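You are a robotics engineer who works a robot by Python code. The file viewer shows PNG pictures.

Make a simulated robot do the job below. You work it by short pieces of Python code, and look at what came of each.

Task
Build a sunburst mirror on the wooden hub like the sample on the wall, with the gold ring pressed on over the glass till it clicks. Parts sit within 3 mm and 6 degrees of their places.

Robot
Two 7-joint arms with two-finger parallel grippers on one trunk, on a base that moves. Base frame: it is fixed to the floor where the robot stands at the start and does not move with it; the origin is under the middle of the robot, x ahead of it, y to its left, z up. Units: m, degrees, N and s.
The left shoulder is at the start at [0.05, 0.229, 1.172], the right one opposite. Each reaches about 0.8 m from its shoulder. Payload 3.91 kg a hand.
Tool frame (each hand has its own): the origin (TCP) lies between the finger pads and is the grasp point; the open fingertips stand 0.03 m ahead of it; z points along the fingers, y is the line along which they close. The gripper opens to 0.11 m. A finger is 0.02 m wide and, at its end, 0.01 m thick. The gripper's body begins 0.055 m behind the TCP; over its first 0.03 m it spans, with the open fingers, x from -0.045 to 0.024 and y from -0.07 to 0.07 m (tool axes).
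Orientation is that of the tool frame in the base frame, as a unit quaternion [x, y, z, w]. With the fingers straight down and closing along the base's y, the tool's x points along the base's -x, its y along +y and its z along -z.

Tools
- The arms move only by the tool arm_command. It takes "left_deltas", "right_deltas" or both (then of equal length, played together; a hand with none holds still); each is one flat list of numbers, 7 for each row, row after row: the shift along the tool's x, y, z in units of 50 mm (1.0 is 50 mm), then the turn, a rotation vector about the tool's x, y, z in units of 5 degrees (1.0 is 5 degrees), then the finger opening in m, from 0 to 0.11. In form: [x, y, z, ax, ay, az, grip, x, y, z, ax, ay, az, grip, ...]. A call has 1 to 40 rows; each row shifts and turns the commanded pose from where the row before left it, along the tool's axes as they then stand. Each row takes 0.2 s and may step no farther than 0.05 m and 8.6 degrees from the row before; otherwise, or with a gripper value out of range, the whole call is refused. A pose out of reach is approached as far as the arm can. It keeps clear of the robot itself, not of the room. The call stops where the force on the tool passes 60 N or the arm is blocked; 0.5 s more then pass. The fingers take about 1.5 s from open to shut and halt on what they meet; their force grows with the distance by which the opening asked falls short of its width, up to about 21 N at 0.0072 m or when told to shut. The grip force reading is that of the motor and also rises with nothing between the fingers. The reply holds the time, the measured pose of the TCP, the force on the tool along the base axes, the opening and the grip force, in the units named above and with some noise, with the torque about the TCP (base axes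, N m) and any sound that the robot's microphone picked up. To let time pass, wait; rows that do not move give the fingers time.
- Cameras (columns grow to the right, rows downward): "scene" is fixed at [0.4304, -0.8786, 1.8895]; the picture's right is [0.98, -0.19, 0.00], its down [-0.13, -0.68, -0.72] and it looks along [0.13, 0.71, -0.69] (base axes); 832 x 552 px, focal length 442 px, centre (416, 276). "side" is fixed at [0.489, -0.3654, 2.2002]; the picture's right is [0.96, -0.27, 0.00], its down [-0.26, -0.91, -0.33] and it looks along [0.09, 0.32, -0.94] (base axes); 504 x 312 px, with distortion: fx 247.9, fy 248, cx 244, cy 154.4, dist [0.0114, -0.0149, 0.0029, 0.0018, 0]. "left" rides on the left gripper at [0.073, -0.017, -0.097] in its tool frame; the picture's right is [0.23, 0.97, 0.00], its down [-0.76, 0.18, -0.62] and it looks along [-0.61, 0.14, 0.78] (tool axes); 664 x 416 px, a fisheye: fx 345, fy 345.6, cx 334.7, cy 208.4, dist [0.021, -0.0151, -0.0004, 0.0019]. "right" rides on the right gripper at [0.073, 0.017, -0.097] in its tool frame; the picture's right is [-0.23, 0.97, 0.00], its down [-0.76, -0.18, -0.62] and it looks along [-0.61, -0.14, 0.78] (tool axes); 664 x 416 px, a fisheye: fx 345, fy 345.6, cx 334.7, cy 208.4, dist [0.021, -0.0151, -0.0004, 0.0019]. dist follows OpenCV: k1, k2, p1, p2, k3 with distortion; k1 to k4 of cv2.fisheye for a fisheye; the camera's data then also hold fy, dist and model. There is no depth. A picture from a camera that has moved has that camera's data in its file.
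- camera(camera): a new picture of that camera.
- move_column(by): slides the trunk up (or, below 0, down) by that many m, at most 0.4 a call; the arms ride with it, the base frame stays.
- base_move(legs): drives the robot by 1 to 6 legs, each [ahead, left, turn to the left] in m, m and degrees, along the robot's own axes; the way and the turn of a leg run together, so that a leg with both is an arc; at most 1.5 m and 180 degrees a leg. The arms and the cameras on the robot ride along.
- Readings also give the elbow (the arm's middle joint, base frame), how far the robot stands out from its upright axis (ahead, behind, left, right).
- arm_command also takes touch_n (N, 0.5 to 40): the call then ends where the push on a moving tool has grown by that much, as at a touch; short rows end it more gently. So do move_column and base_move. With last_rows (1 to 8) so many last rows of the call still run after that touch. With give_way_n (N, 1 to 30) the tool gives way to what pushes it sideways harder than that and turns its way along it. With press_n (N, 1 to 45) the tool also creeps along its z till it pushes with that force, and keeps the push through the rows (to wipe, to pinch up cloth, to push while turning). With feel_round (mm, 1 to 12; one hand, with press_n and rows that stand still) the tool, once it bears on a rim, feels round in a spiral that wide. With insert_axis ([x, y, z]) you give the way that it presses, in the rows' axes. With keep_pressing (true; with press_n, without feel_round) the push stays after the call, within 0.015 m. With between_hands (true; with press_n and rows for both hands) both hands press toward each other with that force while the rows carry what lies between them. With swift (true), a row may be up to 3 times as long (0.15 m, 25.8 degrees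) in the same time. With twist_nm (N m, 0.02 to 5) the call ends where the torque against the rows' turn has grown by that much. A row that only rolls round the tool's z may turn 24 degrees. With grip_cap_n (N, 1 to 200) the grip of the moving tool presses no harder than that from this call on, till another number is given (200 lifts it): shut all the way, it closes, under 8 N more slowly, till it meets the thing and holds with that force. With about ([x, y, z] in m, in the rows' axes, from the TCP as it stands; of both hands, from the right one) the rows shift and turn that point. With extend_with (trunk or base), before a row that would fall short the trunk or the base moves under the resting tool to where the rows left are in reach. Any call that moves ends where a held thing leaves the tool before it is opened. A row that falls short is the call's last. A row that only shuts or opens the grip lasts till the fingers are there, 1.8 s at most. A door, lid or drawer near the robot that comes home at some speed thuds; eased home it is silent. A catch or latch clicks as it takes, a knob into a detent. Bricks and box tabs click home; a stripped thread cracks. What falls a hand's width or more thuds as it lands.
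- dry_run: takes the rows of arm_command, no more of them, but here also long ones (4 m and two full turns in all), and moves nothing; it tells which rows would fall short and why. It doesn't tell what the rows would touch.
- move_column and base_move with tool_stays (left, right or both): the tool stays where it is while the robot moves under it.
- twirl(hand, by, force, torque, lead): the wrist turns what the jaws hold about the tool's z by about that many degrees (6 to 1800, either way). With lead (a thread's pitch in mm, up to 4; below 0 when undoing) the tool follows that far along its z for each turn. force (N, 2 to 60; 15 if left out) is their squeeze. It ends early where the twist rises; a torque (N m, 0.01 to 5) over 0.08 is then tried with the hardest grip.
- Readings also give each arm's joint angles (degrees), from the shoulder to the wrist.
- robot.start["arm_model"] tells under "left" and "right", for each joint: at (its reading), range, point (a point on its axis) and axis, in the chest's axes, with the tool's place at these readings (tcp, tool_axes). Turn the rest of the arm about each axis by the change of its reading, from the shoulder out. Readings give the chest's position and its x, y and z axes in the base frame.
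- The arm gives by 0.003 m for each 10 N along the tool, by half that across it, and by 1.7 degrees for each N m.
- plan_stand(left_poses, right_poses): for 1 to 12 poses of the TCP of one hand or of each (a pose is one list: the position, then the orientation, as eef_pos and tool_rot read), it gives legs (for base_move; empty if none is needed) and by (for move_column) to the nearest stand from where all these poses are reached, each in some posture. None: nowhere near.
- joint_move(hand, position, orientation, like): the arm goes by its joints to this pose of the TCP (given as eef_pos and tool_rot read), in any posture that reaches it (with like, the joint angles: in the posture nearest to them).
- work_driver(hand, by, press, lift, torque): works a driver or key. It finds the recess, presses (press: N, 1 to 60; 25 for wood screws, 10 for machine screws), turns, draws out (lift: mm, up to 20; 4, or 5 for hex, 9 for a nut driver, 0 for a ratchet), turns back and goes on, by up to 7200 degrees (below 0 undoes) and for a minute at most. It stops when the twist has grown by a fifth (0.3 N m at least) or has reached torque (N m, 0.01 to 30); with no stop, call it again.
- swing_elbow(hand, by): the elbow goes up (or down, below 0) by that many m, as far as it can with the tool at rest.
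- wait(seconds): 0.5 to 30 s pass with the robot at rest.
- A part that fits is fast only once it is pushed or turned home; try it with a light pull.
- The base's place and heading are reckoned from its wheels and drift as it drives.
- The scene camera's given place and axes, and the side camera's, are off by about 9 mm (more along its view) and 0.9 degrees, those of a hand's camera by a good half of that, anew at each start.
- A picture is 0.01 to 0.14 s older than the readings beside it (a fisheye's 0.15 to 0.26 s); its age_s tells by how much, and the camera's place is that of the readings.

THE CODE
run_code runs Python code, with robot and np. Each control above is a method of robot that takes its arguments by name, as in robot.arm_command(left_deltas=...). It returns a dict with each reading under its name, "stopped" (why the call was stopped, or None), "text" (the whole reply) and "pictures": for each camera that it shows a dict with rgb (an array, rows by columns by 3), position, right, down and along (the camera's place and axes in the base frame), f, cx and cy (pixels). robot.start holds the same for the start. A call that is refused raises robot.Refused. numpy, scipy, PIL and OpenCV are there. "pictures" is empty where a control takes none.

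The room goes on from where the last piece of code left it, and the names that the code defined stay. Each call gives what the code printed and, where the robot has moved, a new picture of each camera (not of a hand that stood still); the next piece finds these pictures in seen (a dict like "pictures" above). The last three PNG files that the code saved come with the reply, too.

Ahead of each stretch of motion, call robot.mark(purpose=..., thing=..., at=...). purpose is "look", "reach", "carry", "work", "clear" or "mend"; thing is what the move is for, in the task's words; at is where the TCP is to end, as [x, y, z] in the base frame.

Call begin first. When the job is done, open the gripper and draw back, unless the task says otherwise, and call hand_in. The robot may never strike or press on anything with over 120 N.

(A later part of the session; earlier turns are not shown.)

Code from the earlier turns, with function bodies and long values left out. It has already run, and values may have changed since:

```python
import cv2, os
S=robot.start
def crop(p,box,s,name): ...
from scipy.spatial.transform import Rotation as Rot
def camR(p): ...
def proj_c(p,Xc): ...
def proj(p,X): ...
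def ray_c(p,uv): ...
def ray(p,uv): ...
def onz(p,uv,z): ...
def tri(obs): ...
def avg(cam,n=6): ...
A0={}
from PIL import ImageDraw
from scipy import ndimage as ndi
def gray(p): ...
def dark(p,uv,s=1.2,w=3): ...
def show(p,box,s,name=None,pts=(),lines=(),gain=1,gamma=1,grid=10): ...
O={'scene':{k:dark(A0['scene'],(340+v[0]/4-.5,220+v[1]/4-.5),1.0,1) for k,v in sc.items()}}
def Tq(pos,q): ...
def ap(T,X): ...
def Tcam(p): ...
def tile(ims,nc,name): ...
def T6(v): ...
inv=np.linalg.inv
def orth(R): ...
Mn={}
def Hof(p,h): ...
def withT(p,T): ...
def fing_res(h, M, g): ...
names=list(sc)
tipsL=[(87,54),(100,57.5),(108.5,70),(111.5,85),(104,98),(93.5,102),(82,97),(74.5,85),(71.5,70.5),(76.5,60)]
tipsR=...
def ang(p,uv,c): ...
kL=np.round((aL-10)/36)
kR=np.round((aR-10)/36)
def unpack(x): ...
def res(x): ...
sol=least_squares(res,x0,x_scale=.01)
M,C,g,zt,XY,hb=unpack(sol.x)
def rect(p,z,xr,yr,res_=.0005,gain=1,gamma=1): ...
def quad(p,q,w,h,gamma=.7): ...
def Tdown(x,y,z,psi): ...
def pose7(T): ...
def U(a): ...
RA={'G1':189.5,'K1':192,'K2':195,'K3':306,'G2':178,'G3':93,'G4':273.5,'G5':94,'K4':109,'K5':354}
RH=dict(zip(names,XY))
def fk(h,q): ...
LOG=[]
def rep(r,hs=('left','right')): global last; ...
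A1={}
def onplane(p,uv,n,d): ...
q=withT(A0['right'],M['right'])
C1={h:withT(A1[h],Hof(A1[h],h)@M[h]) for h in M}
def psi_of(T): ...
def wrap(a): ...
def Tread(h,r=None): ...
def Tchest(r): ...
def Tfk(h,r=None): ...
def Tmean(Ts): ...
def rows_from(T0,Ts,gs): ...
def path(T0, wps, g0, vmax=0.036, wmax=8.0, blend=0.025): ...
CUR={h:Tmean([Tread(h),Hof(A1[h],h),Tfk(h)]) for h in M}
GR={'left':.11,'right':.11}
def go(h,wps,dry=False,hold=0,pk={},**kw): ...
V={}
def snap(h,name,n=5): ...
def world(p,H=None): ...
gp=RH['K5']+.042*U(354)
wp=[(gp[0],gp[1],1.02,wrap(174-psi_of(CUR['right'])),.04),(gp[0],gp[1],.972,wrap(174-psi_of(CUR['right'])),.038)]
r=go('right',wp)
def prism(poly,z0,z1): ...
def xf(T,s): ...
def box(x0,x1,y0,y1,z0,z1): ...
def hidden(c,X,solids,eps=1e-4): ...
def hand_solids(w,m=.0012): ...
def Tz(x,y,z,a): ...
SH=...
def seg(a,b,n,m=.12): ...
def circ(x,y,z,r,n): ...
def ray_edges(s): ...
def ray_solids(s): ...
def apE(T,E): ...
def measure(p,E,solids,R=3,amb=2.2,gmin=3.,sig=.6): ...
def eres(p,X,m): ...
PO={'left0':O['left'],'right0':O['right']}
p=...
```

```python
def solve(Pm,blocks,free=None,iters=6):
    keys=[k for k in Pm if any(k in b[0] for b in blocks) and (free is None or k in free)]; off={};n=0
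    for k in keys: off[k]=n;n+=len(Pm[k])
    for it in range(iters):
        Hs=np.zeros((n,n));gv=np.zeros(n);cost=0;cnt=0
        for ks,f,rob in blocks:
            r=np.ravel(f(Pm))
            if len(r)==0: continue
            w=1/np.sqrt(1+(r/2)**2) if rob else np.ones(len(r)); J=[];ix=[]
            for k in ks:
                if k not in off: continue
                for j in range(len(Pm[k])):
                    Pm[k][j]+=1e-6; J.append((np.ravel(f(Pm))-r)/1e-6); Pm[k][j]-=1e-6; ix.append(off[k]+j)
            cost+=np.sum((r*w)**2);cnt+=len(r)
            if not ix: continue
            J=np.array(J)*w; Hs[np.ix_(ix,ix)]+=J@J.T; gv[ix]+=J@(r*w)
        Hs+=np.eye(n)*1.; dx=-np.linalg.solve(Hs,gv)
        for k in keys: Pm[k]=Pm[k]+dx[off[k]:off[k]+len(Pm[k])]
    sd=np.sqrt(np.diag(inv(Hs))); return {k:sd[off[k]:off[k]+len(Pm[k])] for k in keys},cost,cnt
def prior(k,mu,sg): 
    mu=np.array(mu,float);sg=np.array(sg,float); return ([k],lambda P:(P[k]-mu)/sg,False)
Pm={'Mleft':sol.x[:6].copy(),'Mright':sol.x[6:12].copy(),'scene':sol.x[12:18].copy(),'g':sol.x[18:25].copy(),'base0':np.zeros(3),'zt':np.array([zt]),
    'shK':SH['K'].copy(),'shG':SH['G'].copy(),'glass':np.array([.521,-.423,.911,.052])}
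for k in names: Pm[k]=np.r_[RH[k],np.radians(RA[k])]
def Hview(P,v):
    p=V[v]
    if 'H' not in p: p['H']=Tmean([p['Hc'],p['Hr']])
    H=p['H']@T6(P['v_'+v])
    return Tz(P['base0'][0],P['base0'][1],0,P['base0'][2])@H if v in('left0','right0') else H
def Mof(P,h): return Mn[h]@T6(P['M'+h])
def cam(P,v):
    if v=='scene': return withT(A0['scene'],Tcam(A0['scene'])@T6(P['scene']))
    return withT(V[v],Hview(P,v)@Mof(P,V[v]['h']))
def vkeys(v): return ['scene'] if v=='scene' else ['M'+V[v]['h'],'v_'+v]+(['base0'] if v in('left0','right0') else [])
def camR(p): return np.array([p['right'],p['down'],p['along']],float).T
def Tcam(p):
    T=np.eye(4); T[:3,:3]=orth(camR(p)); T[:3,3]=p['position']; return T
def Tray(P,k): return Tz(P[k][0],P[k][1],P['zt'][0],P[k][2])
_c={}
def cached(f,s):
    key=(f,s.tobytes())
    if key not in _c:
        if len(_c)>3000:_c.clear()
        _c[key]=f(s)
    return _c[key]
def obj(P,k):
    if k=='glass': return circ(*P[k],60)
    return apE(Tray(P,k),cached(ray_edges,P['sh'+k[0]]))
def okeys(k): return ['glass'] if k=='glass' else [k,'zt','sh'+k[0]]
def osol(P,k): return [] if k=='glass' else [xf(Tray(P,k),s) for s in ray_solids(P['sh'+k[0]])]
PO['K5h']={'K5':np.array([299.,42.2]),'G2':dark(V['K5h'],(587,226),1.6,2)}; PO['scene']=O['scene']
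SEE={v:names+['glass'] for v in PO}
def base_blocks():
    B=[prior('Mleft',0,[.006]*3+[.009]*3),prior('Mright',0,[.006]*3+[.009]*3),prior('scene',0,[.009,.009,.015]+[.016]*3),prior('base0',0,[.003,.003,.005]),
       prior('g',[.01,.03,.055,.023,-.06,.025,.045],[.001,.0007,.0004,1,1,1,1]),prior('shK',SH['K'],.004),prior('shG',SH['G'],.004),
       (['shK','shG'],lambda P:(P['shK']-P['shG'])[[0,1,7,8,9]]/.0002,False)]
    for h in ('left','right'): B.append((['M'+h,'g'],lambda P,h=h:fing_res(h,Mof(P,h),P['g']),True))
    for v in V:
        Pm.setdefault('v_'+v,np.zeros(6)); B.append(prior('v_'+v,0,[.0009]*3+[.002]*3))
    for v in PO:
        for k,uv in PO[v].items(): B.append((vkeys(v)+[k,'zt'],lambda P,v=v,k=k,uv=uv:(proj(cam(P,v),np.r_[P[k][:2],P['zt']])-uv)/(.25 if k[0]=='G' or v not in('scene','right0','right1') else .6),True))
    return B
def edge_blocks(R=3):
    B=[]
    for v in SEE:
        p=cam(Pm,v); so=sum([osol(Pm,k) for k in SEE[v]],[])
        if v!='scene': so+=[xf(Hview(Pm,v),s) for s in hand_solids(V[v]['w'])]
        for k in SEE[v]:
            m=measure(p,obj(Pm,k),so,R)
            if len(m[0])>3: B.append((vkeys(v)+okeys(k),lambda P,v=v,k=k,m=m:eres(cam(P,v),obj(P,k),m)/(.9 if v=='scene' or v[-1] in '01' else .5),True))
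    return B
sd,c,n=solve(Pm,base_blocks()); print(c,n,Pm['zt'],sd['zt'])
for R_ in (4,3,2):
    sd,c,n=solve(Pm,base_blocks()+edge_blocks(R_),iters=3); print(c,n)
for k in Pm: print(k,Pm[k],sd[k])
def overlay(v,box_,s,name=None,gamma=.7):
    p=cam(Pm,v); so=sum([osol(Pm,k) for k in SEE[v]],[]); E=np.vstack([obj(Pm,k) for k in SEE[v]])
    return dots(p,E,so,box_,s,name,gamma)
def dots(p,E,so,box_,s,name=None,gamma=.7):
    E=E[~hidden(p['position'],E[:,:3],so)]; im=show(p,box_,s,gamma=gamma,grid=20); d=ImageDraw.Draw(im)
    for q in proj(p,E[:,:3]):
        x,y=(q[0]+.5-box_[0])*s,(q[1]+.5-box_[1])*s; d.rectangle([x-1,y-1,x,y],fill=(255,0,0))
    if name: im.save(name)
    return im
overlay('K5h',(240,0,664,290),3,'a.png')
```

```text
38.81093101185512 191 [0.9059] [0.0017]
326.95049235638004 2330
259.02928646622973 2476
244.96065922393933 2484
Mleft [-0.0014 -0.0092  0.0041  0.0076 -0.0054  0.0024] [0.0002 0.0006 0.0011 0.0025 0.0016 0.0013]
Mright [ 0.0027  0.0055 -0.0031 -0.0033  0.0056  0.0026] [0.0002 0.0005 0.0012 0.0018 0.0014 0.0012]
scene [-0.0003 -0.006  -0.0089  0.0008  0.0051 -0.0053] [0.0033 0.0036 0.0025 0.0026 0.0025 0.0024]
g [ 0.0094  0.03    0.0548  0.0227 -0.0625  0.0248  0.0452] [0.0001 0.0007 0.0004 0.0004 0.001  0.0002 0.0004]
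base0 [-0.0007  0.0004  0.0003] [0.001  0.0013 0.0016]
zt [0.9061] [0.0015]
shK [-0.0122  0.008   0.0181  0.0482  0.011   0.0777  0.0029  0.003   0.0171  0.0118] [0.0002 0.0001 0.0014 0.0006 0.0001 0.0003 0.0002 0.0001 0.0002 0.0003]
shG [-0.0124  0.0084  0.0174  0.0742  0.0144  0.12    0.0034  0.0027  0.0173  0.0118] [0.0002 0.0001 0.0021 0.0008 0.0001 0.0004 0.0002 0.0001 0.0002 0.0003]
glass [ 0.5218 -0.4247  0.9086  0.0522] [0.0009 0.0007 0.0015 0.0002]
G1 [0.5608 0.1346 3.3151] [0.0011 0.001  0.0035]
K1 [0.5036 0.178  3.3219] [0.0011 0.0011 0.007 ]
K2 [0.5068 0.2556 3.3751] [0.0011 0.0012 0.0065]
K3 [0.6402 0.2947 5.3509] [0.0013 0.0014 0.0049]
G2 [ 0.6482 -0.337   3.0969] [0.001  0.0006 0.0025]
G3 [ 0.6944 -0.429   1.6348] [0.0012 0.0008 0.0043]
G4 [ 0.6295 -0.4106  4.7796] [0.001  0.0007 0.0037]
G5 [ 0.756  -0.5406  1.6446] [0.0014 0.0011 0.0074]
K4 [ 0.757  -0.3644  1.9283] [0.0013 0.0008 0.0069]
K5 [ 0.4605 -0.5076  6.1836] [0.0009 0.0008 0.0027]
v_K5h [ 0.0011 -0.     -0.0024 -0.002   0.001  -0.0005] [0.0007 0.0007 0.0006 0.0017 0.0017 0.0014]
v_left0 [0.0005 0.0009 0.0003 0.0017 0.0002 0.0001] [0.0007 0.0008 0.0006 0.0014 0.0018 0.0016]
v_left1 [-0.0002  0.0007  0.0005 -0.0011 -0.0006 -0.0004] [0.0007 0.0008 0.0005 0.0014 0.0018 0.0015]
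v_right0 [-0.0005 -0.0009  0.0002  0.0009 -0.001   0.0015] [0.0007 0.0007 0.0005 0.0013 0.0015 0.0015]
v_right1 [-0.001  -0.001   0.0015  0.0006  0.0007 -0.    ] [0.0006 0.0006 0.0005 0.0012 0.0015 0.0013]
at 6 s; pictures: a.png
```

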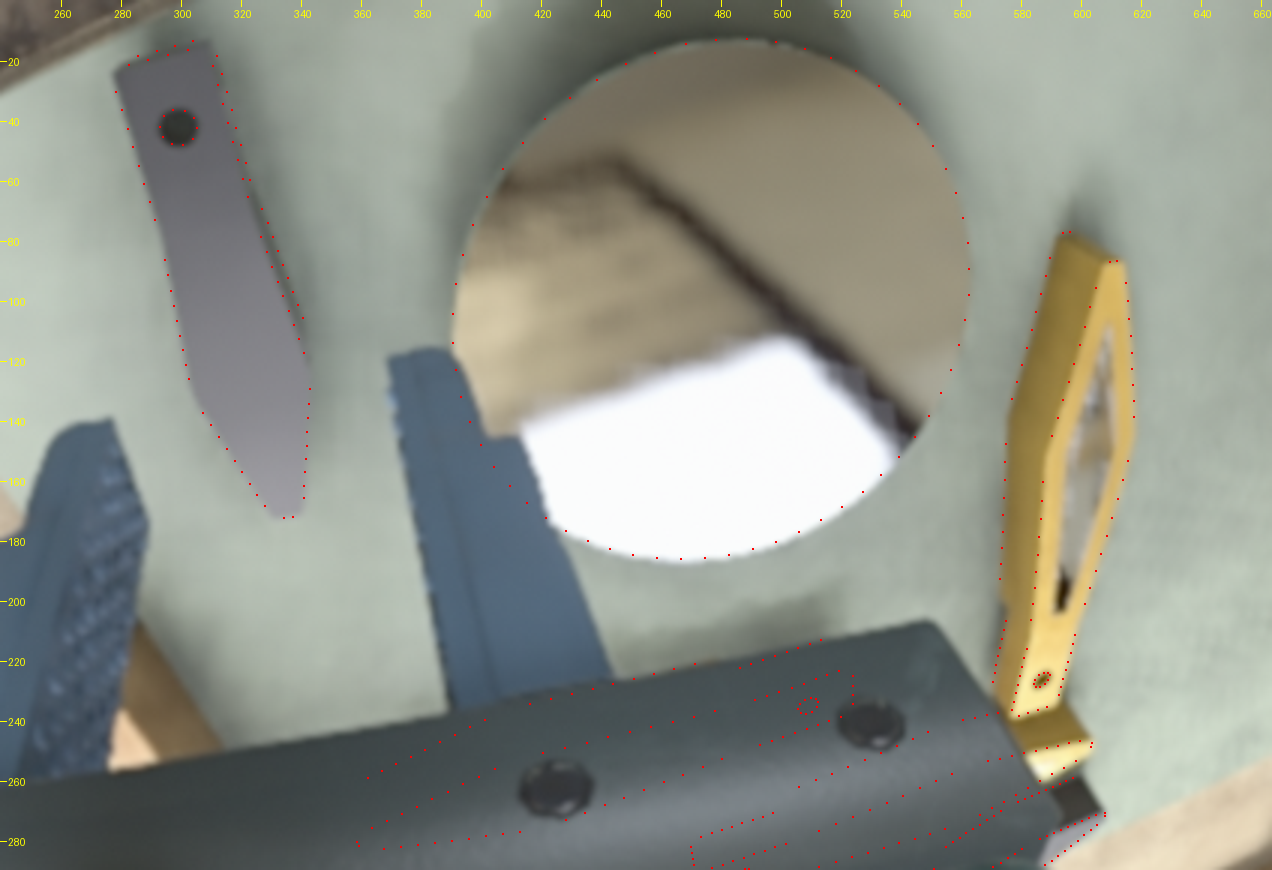

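```python
def grasp(h,v,k,d,depth=.012,flip=True):
    CUR[h]=Hview(Pm,v); T=Tray(Pm,k); gp=ap(T,[d,0,.03-depth]); dps=wrap(psi_of(T)+(180 if flip else 0)-psi_of(CUR[h]))
    print('correction',gp-CUR[h][:3,3],dps)
    Ts,gs=path(CUR[h],[(gp[0],gp[1],gp[2]+.024,dps,GR[h]),(gp[0],gp[1],gp[2],dps,GR[h])],GR[h],vmax=.018,blend=.008)
    Ts+=[Ts[-1]]*2; gs+=[GR[h],0.]
    r=robot.arm_command(**{h+'_deltas':rows_from(CUR[h],Ts,gs)}); CUR[h]=Ts[-1]; GR[h]=0.; rep(r,(h,)); print(' cmd',CUR[h][:3,3],psi_of(CUR[h]),'fk',Tfk(h)[:3,3])
def toolcam(p): return withT(p,Mof(Pm,p['h']))
def fit_inhand(p,kind,T0,sg=(.004,.004,.001,.01,.01,.1),Rs=(8,4,2),name=None):
    q=toolcam(p); Q={'x':np.zeros(6)}; E=ray_edges(Pm['sh'+kind])
    for R_ in Rs:
        T=T0@T6(Q['x']); so=[xf(T,s) for s in ray_solids(Pm['sh'+kind])]+hand_solids(p['w'])
        m=measure(q,apE(T,E),so,R_)
        sd,c,n=solve(Q,[prior('x',0,sg),(['x'],lambda P:eres(q,apE(T0@T6(P['x']),E),m)/.5,True)],iters=5)
    T=T0@T6(Q['x']); print('in hand: hole',T[:3,3],'delta',Q['x'][:3]*1000,np.degrees(Q['x'][3:]),'sd',sd['x'][:3]*1000,np.degrees(sd['x'][3:]),'cost %.0f/%d'%(c,n))
    if name: dots(q,apE(T,E),so,(170,0,500,260),4,name)
    return T
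def nomhand(d,depth=.012,flip=True):
    return inv(Tdown(d,0,.03-depth,180 if flip else 0))
grasp('right','K5h','K5',.043)
p=snap('right','K5g'); IH=fit_inhand(p,'K',nomhand(.043),sg=(.004,.004,.003,.02,.02,.1),name='a.png')
```

```text
correction [ 0.0016 -0.0045 -0.0491] 0.16988620339699878
t 8.3 stop None
 right p [0.5029, -0.514, 0.9228] psi 174.2 z-axis [0.0023 0.0059] F [0.8, -0.5, -0.4] meanF [-0.25, 0.35, -0.11] Tq [0.04, 0.03, 0.0] w 0.0208 gf 21.1 q [84.6, 90.3, -96.2, 116.2, -95.0, 79.4, -141.9]
 chest [0.1226, -0.1261, 1.1726] ["right joints allow a turn about the tool's z of: [310.0, -30.0]"]
 cmd [ 0.5032 -0.5118  0.9241] 174.29668744247184 fk [ 0.5053 -0.5146  0.9228]
K5g cam-hand [ 0.506  -0.5115  0.9227] 174.22 [0.0005 0.0046]
in hand: hole [ 0.0433 -0.0004  0.0146] delta [-0.2696 -0.4116  3.3554] [-0.0988 -0.3618  0.2808] sd [0.1625 0.1538 0.7079] [1.0193 0.5339 0.2316] cost 8/45
at 8 s; pictures: scene, right, side, a.png
```

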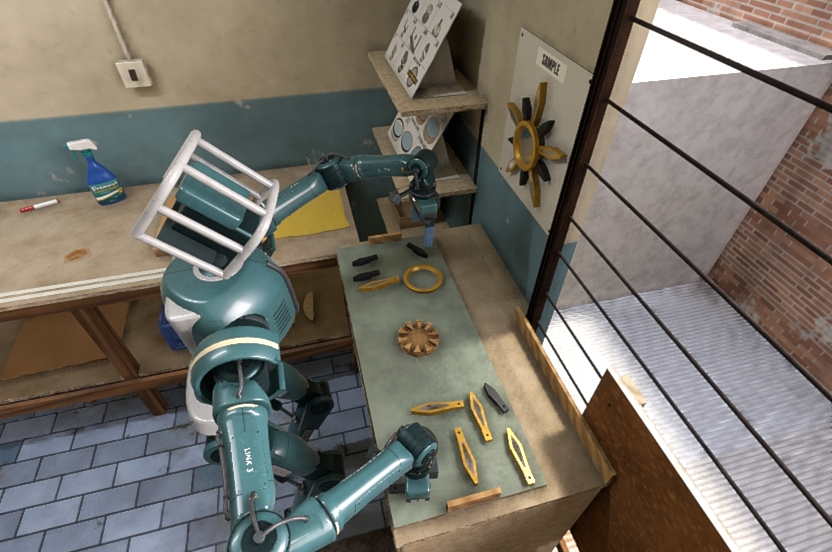

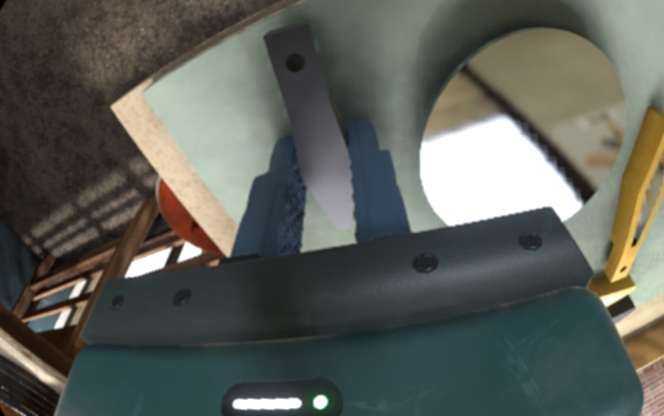

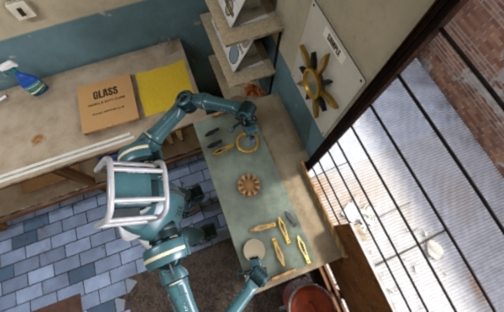

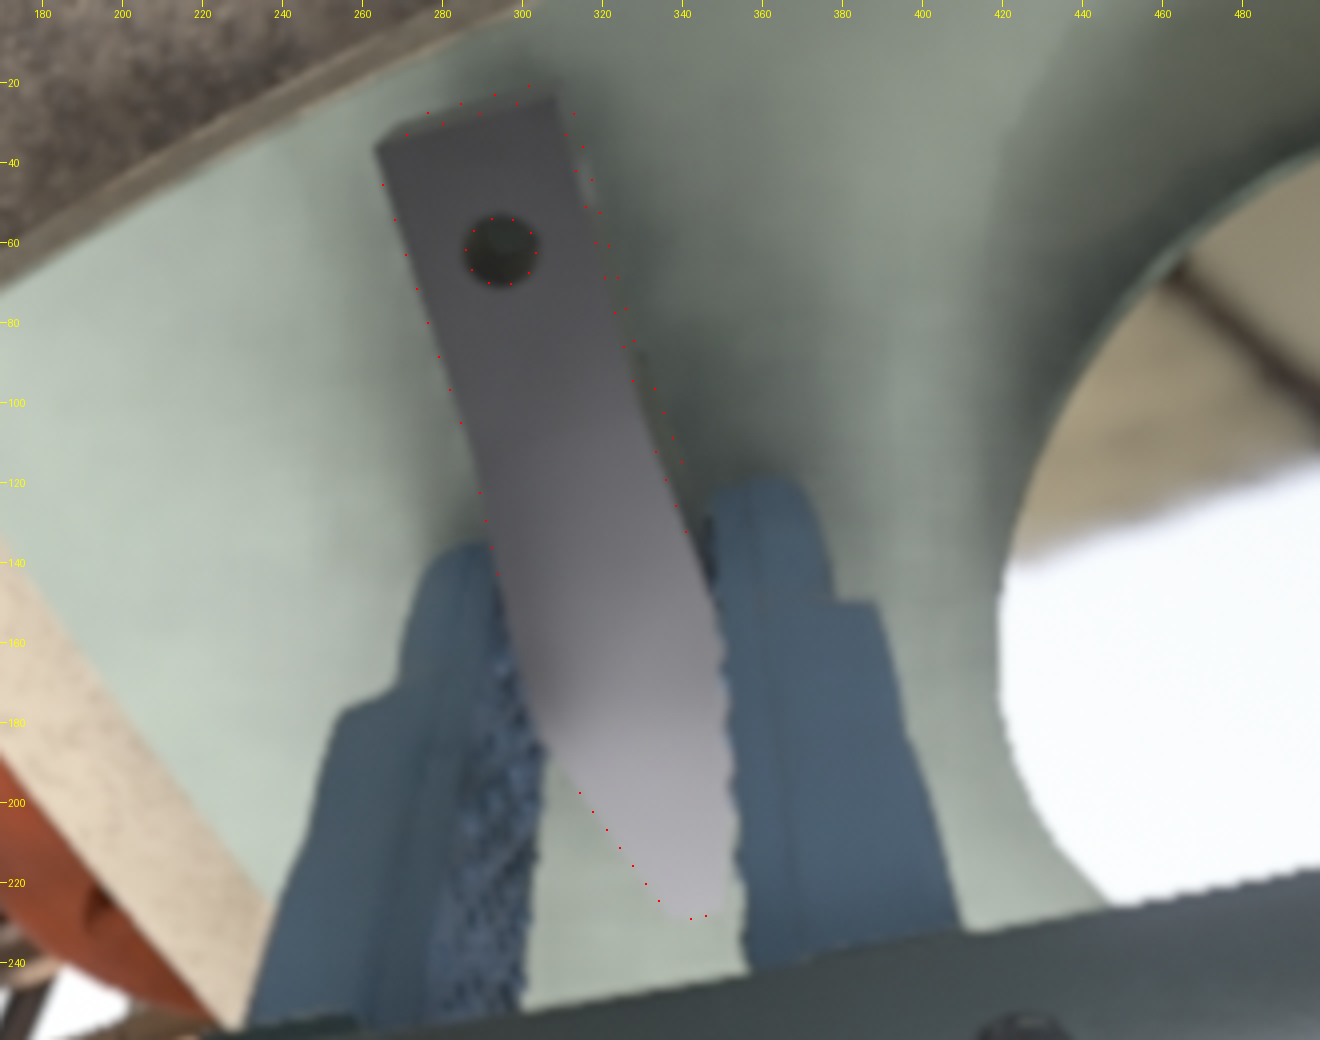

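```python
SEE['K5g']=['glass','G2','G3']; PO['K5g']={'G2':dark(V['K5g'],(622.5,269),1.6,3)}
for R_ in (4,2):
    sd,c,n=solve(Pm,base_blocks()+edge_blocks(R_),iters=3); print(c,n)
for k in ('Mright','zt','shK','shG','glass','v_K5h','v_K5g','g'): print(k,Pm[k],sd[k])
Q={'hb':hb.copy()}
def tipres(P):
    b=P['hb']; r=[]
    for v,t,kk in (('left0',tipsL,kL),('right0',tipsR,kR)):
        a=b[3]+np.radians(36*kk); r+=list((proj(cam(Pm,v),np.c_[b[0]+b[4]*np.cos(a),b[1]+b[4]*np.sin(a),np.full(10,b[2])])-t).ravel())
    return np.array(r)
solve(Q,[(['hb'],tipres,True)]); print(Q); hb=Q['hb']
IH=fit_inhand(V['K5g'],'K',nomhand(.043,.015),sg=(.004,.004,.003,.02,.02,.1))
a=np.degrees(hb[3])+18+8*36
Tt=Tz(*(hb[:2]+.042*U(a)),Pm['zt'][0],np.radians(a))@inv(IH); tp=Tt[:3,3]; dps=wrap(psi_of(Tt)-psi_of(CUR['right'])); print(tp,dps)
CUR['right']=Hview(Pm,'K5g'); c0=CUR['right'][:3,3]
wp=[(c0[0],c0[1],c0[2]+.065,0,0),(tp[0],tp[1],tp[2]+.065,dps,0),(tp[0],tp[1],tp[2]+.028,dps,0)]
go('right',wp,dry=True)
robot.mark(purpose='carry',thing='black ray',at=list(map(float,tp)))
r=go('right',wp); p=snap('right','K5p')
show(p,(120,0,520,200),3.5,'a.png',gamma=.7,grid=20)
```

```text
376.10324827361285 2554
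277.3975007506433 2557
Mright [ 0.0027  0.0055 -0.0033 -0.0032  0.0055  0.0024] [0.0002 0.0005 0.0012 0.0016 0.0013 0.0012]
zt [0.9068] [0.0014]
shK [-0.0121  0.008   0.018   0.0481  0.011   0.0776  0.0029  0.003   0.0172  0.0118] [0.0001 0.0001 0.0014 0.0006 0.0001 0.0003 0.0002 0.0001 0.0002 0.0003]
shG [-0.0123  0.0084  0.0176  0.074   0.0143  0.12    0.0033  0.0027  0.0175  0.0118] [0.0002 0.0001 0.0021 0.0007 0.0001 0.0003 0.0002 0.0001 0.0001 0.0003]
glass [ 0.522  -0.4248  0.9094  0.0521] [0.0008 0.0005 0.0014 0.0001]
v_K5h [ 0.0008  0.     -0.0029 -0.0017  0.0009 -0.0009] [0.0005 0.0006 0.0005 0.0016 0.0017 0.0013]
v_K5g [ 0.0007  0.0004  0.0013 -0.0002  0.0004  0.0007] [0.0006 0.0006 0.0006 0.0017 0.0016 0.0014]
g [ 0.0094  0.03    0.0549  0.0227 -0.0625  0.0248  0.0452] [0.0001 0.0007 0.0004 0.0004 0.001  0.0002 0.0004]
{'hb': array([ 0.5898, -0.1091,  0.9064,  0.0712,  0.0294])}
in hand: hole [ 0.0434 -0.0003  0.0141] delta [-0.4306 -0.3149  0.8967] [-0.033  -0.2003  0.2349] sd [0.1622 0.1533 0.7063] [1.018  0.5331 0.2315] cost 7/45
[ 0.645  -0.1745  0.9207] -44.45245192741774
15 rows: every row is in reach
t 11.4 stop stopped in row 13 (right hand): the held thing left the tool; the commanded pose is now the measured one
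 right p [0.6414, -0.1836, 0.9796] psi 131.1 z-axis [-0.0051 -0.0065] F [0.1, -0.7, -0.3] meanF None Tq [0.03, 0.02, -0.01] w 0.0001 gf 16.3 q [93.4, 27.1, -95.1, 84.9, -86.6, 87.3, -67.8]
 chest [0.1206, -0.1255, 1.1702] ["right joints allow a turn about the tool's z of: [240.0, -100.0]", 'stopped in row 13 (right hand): the held thing left the tool; the commanded pose is now the measured one']
 cmd [ 0.645  -0.1745  0.9487] 129.69 fk [ 0.6403 -0.1848  0.9795] 131.19
K5p cam-hand [ 0.6431 -0.1838  0.9792] 131.30 [-0.0049 -0.0071]
at 11 s; pictures: scene, right, side, a.png
```

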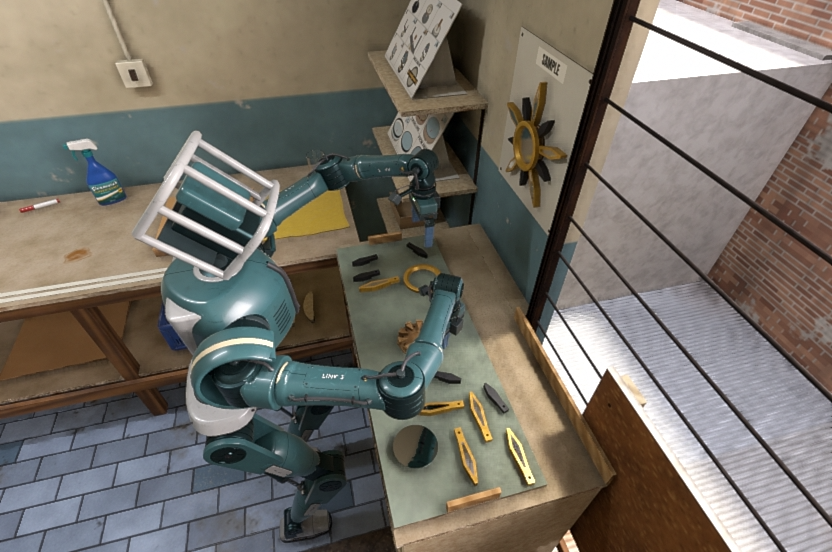

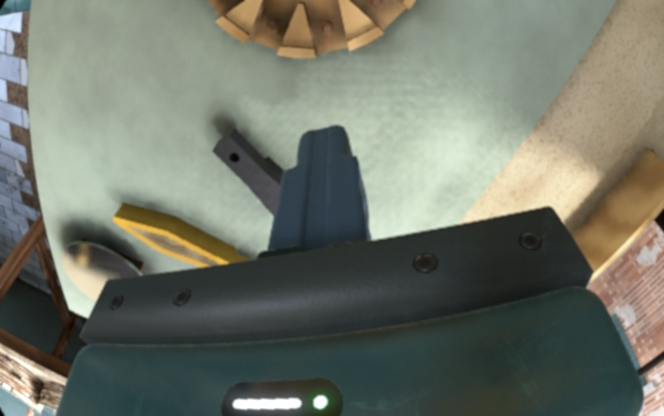

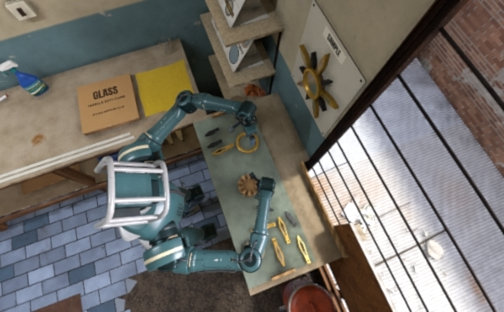

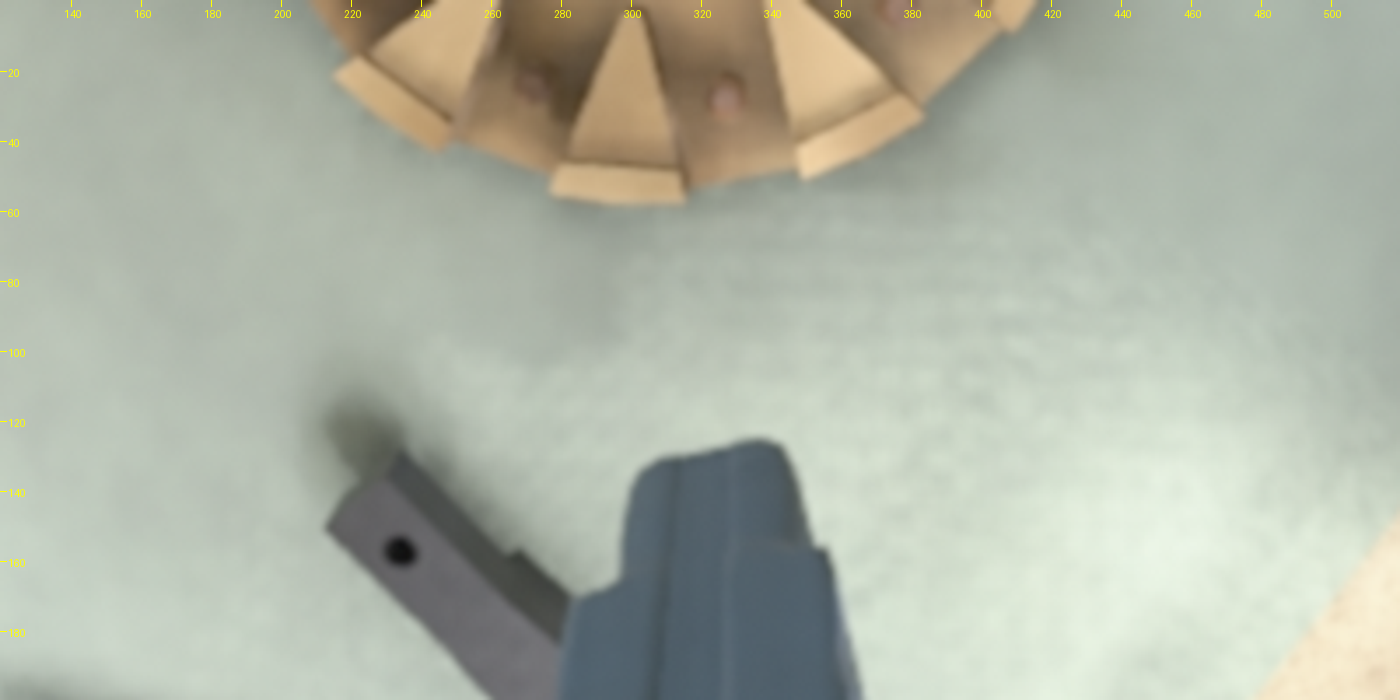

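```python
print(last['text'])
CUR['right']=Tmean([p['Hc'],p['Hr']])
sc2,_=avg('scene',6); sc2=withT(sc2,Tcam(cam(Pm,'scene')))
M={h:Mof(Pm,h) for h in M}
tile([rect(world(p),.907,(.52,.72),(-.36,-.1),.0003,gamma=.7),rect(sc2,.907,(.52,.72),(-.36,-.1),.0003,gamma=.7)],2,'a.png')
tile([rect(cam(Pm,'scene'),.907,(.42,.80),(-.6,-.02),.0007),rect(sc2,.907,(.42,.80),(-.6,-.02),.0007)],2,'b.png')
```

```text
time_s: 11.4
left_eef_pos: [0.6364, 0.0905, 1.1482]
left_tool_rot: [-0.051, 0.999, -0.001, 0.0]
left_wrist_force: [0.7, 0.2, 0.1]
left_torque: [0.01, -0.03, 0.03]
left_gripper_width: 0.1099
left_finger_force: 0.0
left_joint angles: [102.9, 27.6, -79.2, 72.0, -83.8, 109.3, -133.4]
left_elbow: [0.4117, 0.2633, 1.2355]
right_eef_pos: [0.6414, -0.1836, 0.9796]
right_tool_rot: [0.414, 0.91, -0.004, -0.001]
right_wrist_force: [0.1, -0.7, -0.3]
right_torque: [0.03, 0.02, -0.01]
right_gripper_width: 0.0001
right_finger_force: 16.3
right_joint angles: [93.4, 27.1, -95.1, 84.9, -86.6, 87.3, -67.8]
right_elbow: [0.4887, -0.4418, 1.1826]
right joints allow a turn about the tool's z of: [240.0, -100.0]
trunk travel left (down, up): [-0.39, 0.113]
robot x, y, heading: [0.1239, -0.1261, 5.7]
stands out: [0.582, 0.295, 0.423, 0.417]
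chest position: [0.1206, -0.1255, 1.1702]
chest axes: [[0.9948, 0.1015, 0.0002], [-0.1015, 0.9948, 0.0003], [-0.0002, -0.0004, 1.0]]
stopped in row 13 (right hand): the held thing left the tool; the commanded pose is now the measured one
at 11 s; pictures: a.png, b.png
```

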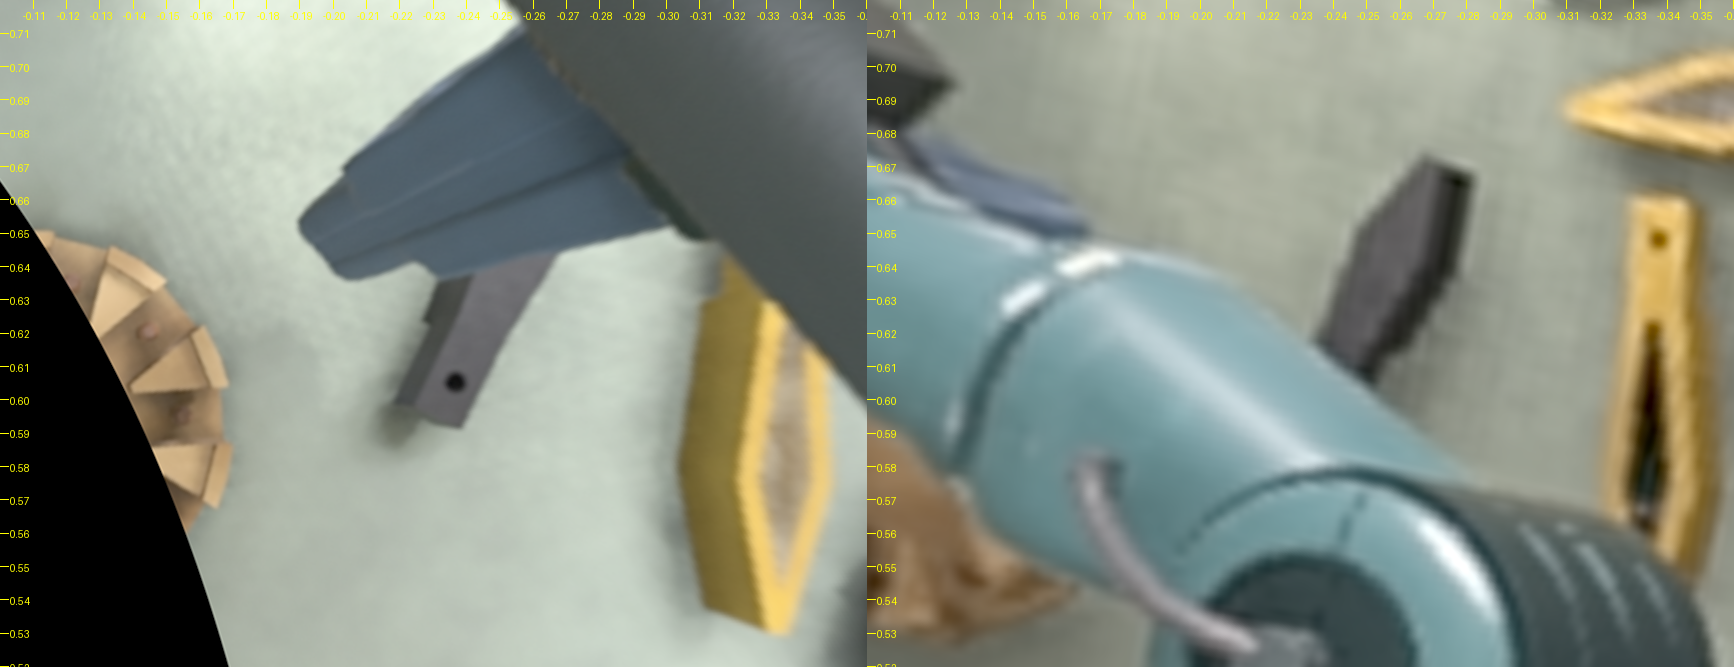

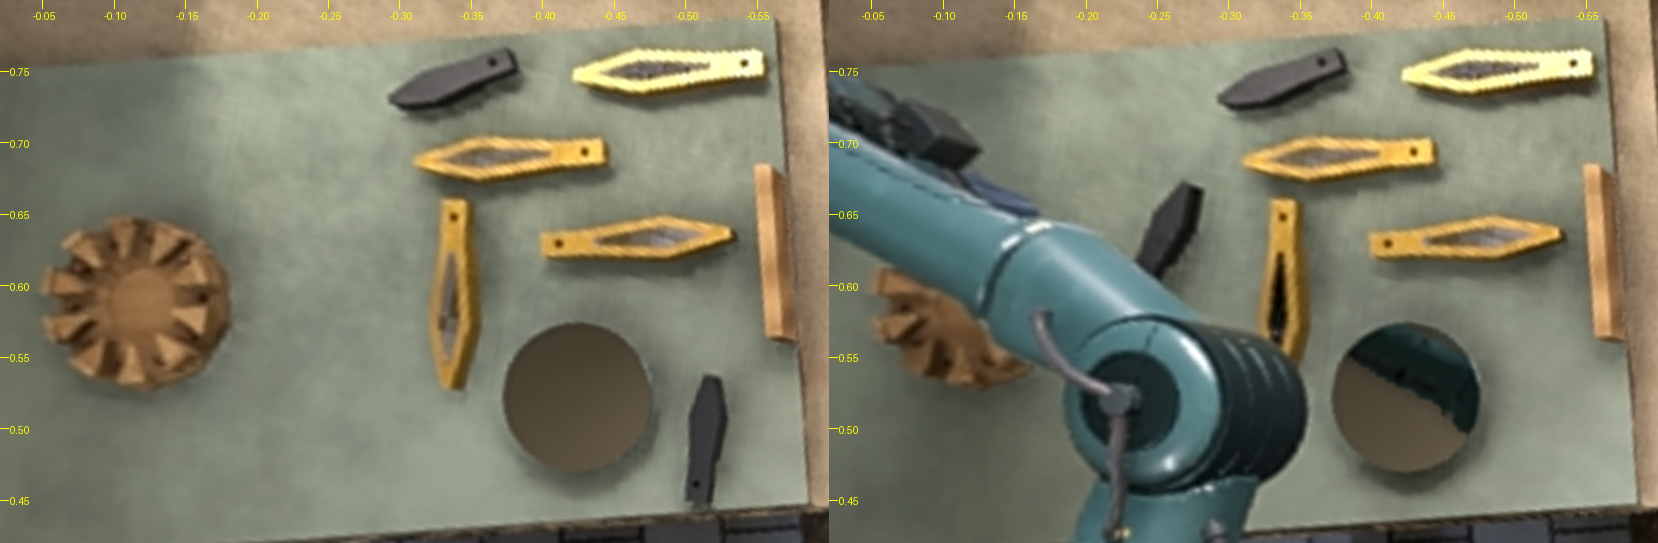

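```python
def fit_obj(v,k,Rs=(6,3,2),H=None,others=(),name=None,free_z=True):
    # pose of a lying ray in one view; returns its pose in the tool frame
    p=V[v]; H=Tmean([p['Hc'],p['Hr']]) if H is None else H
    return fit_inhand(p,k[0],inv(H)@Tray(Pm,k),sg=(.005,.005,.0012,.003,.003,.08),Rs=Rs,name=name)
Pm['K5b']=np.array([.605,-.237,np.radians(-28)])
T=CUR['right']@fit_obj('K5p','K5b'); print(T[:3,3],psi_of(T)); Pm['K5b']=np.r_[T[:2,3],np.radians(psi_of(T))]
T=CUR['right']@fit_obj('K5p','G2'); print('G2',T[:3,3],psi_of(T),Pm['G2'],np.degrees(Pm['G2'][2]))
def go(h,wps,dry=False,hold=0,pk={},**kw):
    Ts,gs=path(CUR[h],wps,GR[h],**pk); Ts+=[Ts[-1]]*hold; gs+=[gs[-1]]*hold
    rows=rows_from(CUR[h],Ts,gs)
    if dry:
        r=robot.dry_run(**{h+'_deltas':rows}); print(len(Ts),'rows:',r['text']); return 'every row is in reach' in r['text']
    r=robot.arm_command(**{h+'_deltas':rows},**kw); CUR[h]=Ts[-1]; GR[h]=gs[-1]; rep(r,(h,))
    print(' cmd',CUR[h][:3,3],'%.2f'%psi_of(CUR[h]),'fk',Tfk(h)[:3,3],'%.2f'%psi_of(Tfk(h)))
    if r['stopped']: CUR[h]=Tread(h)
    return r
gp=ap(Tray(Pm,'K5b'),[.044,0,.015]); dps=wrap(np.degrees(Pm['K5b'][2])+180-psi_of(CUR['right']))
robot.mark(purpose='mend',thing='black ray',at=list(map(float,gp)))
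GR['right']=.038
r=go('right',[(gp[0],gp[1],.958,dps,.038)],pk=dict(vmax=.025)); p=snap('right','K5bh')
T=fit_obj('K5bh','K5b',name='a.png'); print((Tmean([p['Hc'],p['Hr']])@T)[:3,3])
d=np.abs(sc2['rgbf']-A0['scene']['rgbf']); q=dict(sc2); q['rgbf']=d*4; show(q,(380,360,550,510),6,'b.png')
```

```text
in hand: hole [-0.0152 -0.0618  0.0727] delta [0.0214 0.8132 0.4268] [ 0.0301 -0.0055  1.7336] sd [0.2541 0.4969 0.8243] [0.1672 0.1708 0.2688] cost 9/57
[ 0.6054 -0.2363  0.9072] -26.26642670236852
in hand: hole [-0.1217 -0.0961  0.0736] delta [-1.6189  1.8591  0.0542] [-0.0212  0.0084 -0.125 ] sd [0.4339 0.8757 0.7905] [0.1616 0.1687 0.3038] cost 3/57
G2 [ 0.6497 -0.339   0.9068] 177.32944441282328 [ 0.6482 -0.3371  3.0972] 177.45444532194185
t 12.8 stop None
 right p [0.6446, -0.2564, 0.9586] psi 153.8 z-axis [-0.0009 -0.0039] F [-0.7, 0.2, -0.5] meanF None Tq [0.02, 0.02, 0.01] w 0.0379 gf 0.0 q [91.3, 38.1, -95.7, 90.0, -89.1, 85.3, -96.2]
 chest [0.1208, -0.1252, 1.1702] ["right joints allow a turn about the tool's z of: [270.0, -70.0]"]
 cmd [ 0.6449 -0.2558  0.958 ] 153.73 fk [ 0.6434 -0.2556  0.9588] 153.84
K5bh cam-hand [ 0.6453 -0.2536  0.959 ] 153.80 [-0.0022 -0.0031]
in hand: hole [0.0433 0.0012 0.0497] delta [0.4811 1.6595 2.2954] [-0.0277 -0.0584 -3.2518] sd [0.5998 0.2257 0.8447] [0.1714 0.1696 0.2209] cost 38/38
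[ 0.6066 -0.235   0.9091]
at 13 s; pictures: scene, right, side, a.png, b.png
```

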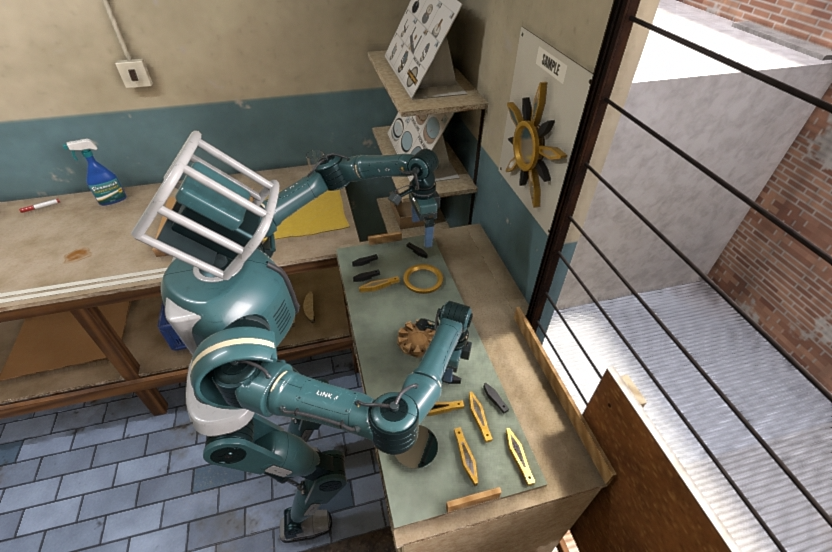

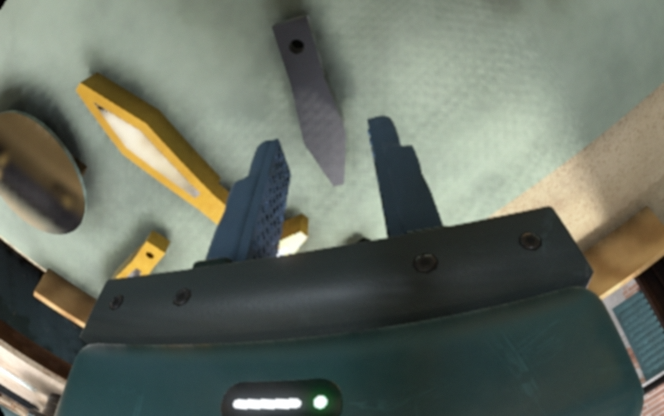

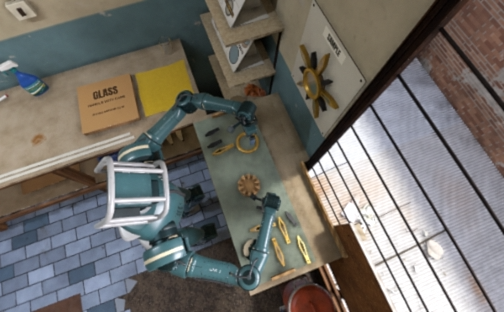

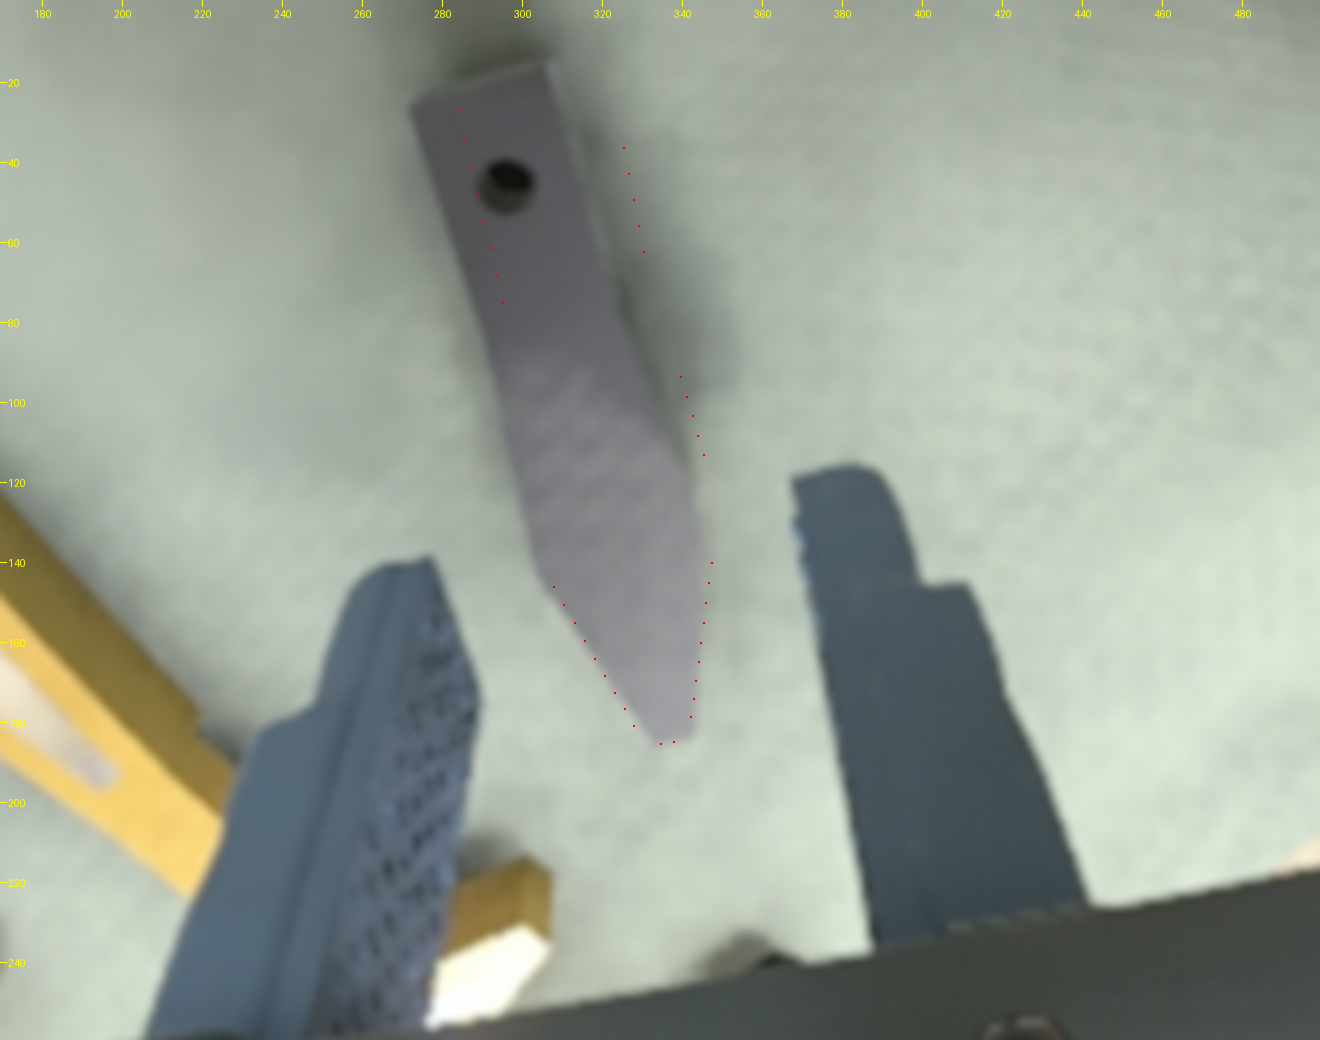

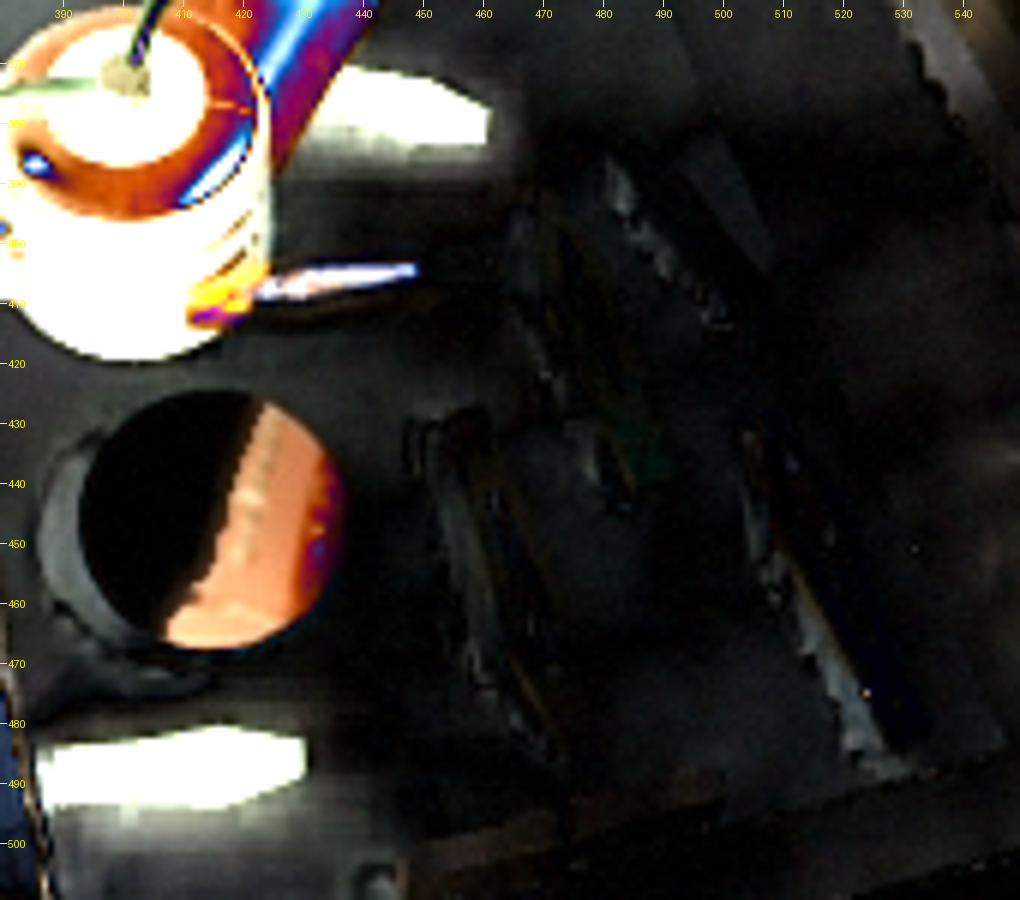

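```python
def coarse(q,T0,E,so,dx=.006,da=6,step=.0005,astep=1.,piv=(0,0,0)):
    W=apE(T0,E); uv=proj(q,W[:,:3]); ok=~hidden(q['position'],W[:,:3],so)&(uv[:,1]>-10)&(uv[:,0]>0)&(uv[:,0]<664); E=E[ok];W=W[ok]
    t=proj(q,W[:,:3]+W[:,3:]*1e-4)-uv[ok]; t/=np.linalg.norm(t,axis=1,keepdims=True); n=np.c_[-t[:,1],t[:,0]]
    im=np.log(q['rgbf']+20); gx=ndi.gaussian_filter(im,(1.2,1.2,0),order=(0,1,0)); gy=ndi.gaussian_filter(im,(1.2,1.2,0),order=(1,0,0))
    g1=np.arange(-dx,dx+1e-9,step); D=np.array([(a,b,0) for a in g1 for b in g1]); best=(-1,None); piv=np.array(piv,float)
    for a in np.arange(-da,da+1e-9,astep):
        Ra=Tz(*piv,np.radians(a))@Tz(*(-piv),0); X=ap(T0,ap(Ra,E[:,:3])[None]+D[:,None]); u=proj(q,X).astype(np.float32)
        s=cv2.remap(gx,u[...,0],u[...,1],cv2.INTER_LINEAR)*n[None,:,:1]+cv2.remap(gy,u[...,0],u[...,1],cv2.INTER_LINEAR)*n[None,:,1:]
        s=np.sqrt(np.linalg.norm(s,axis=2)+.005).sum(1); i=s.argmax()
        if s[i]>best[0]: best=(s[i],Tz(*D[i],0)@Ra)
    return best[1]
def v6(T): return np.r_[T[:3,3],Rot.from_matrix(T[:3,:3]).as_rotvec()]
def fit_model(p,E,solids,T0,sg,extra=(),Rs=(3,2,2),name=None,box_=(170,0,500,260),ck={},label='',s=4):
    q=toolcam(p); SO=lambda T:[xf(T,s) for s in solids]+hand_solids(p['w'])+list(extra)
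    Q={'x':v6(coarse(q,T0,E,SO(T0),**ck))}
    for R_ in Rs:
        T=T0@T6(Q['x']); m=measure(q,apE(T,E),SO(T),R_)
        sd,c,n=solve(Q,[prior('x',0,sg),(['x'],lambda P:eres(q,apE(T0@T6(P['x']),E),m)/.5,True)],iters=5)
    T=T0@T6(Q['x']); print(label,'in tool',T[:3,3],'delta',np.round(Q['x'][:3]*1000,2),np.round(np.degrees(Q['x'][3:]),2),'sd',np.round(sd['x'][:3]*1000,2),np.round(np.degrees(sd['x'][3:]),2),'cost %.0f/%d'%(c,n))
    if name: dots(q,apE(T,E),SO(T),box_,s,name)
    return T
def fit_inhand(p,kind,T0,sg=(.004,.004,.001,.01,.01,.1),Rs=(3,2,2),name=None):
    return fit_model(p,ray_edges(Pm['sh'+kind]),ray_solids(Pm['sh'+kind]),T0,sg,name=name,ck=dict(piv=(.04,0,0)),label='ray')
T=fit_obj('K5bh','K5b',name='a.png'); print((Tmean([p['Hc'],p['Hr']])@T)[:3,3])
show(p,(0,90,130,250),7,'b.png',gamma=.6)
```

```text
ray in tool [ 0.0421 -0.0039  0.0515] delta [ 1.67 -3.4   0.49] [ 0.03 -0.    1.1 ] sd [0.15 0.1  0.43] [0.17 0.16 0.1 ] cost 14/77
[ 0.6054 -0.2401  0.9073]
at 13 s; pictures: a.png, b.png
```

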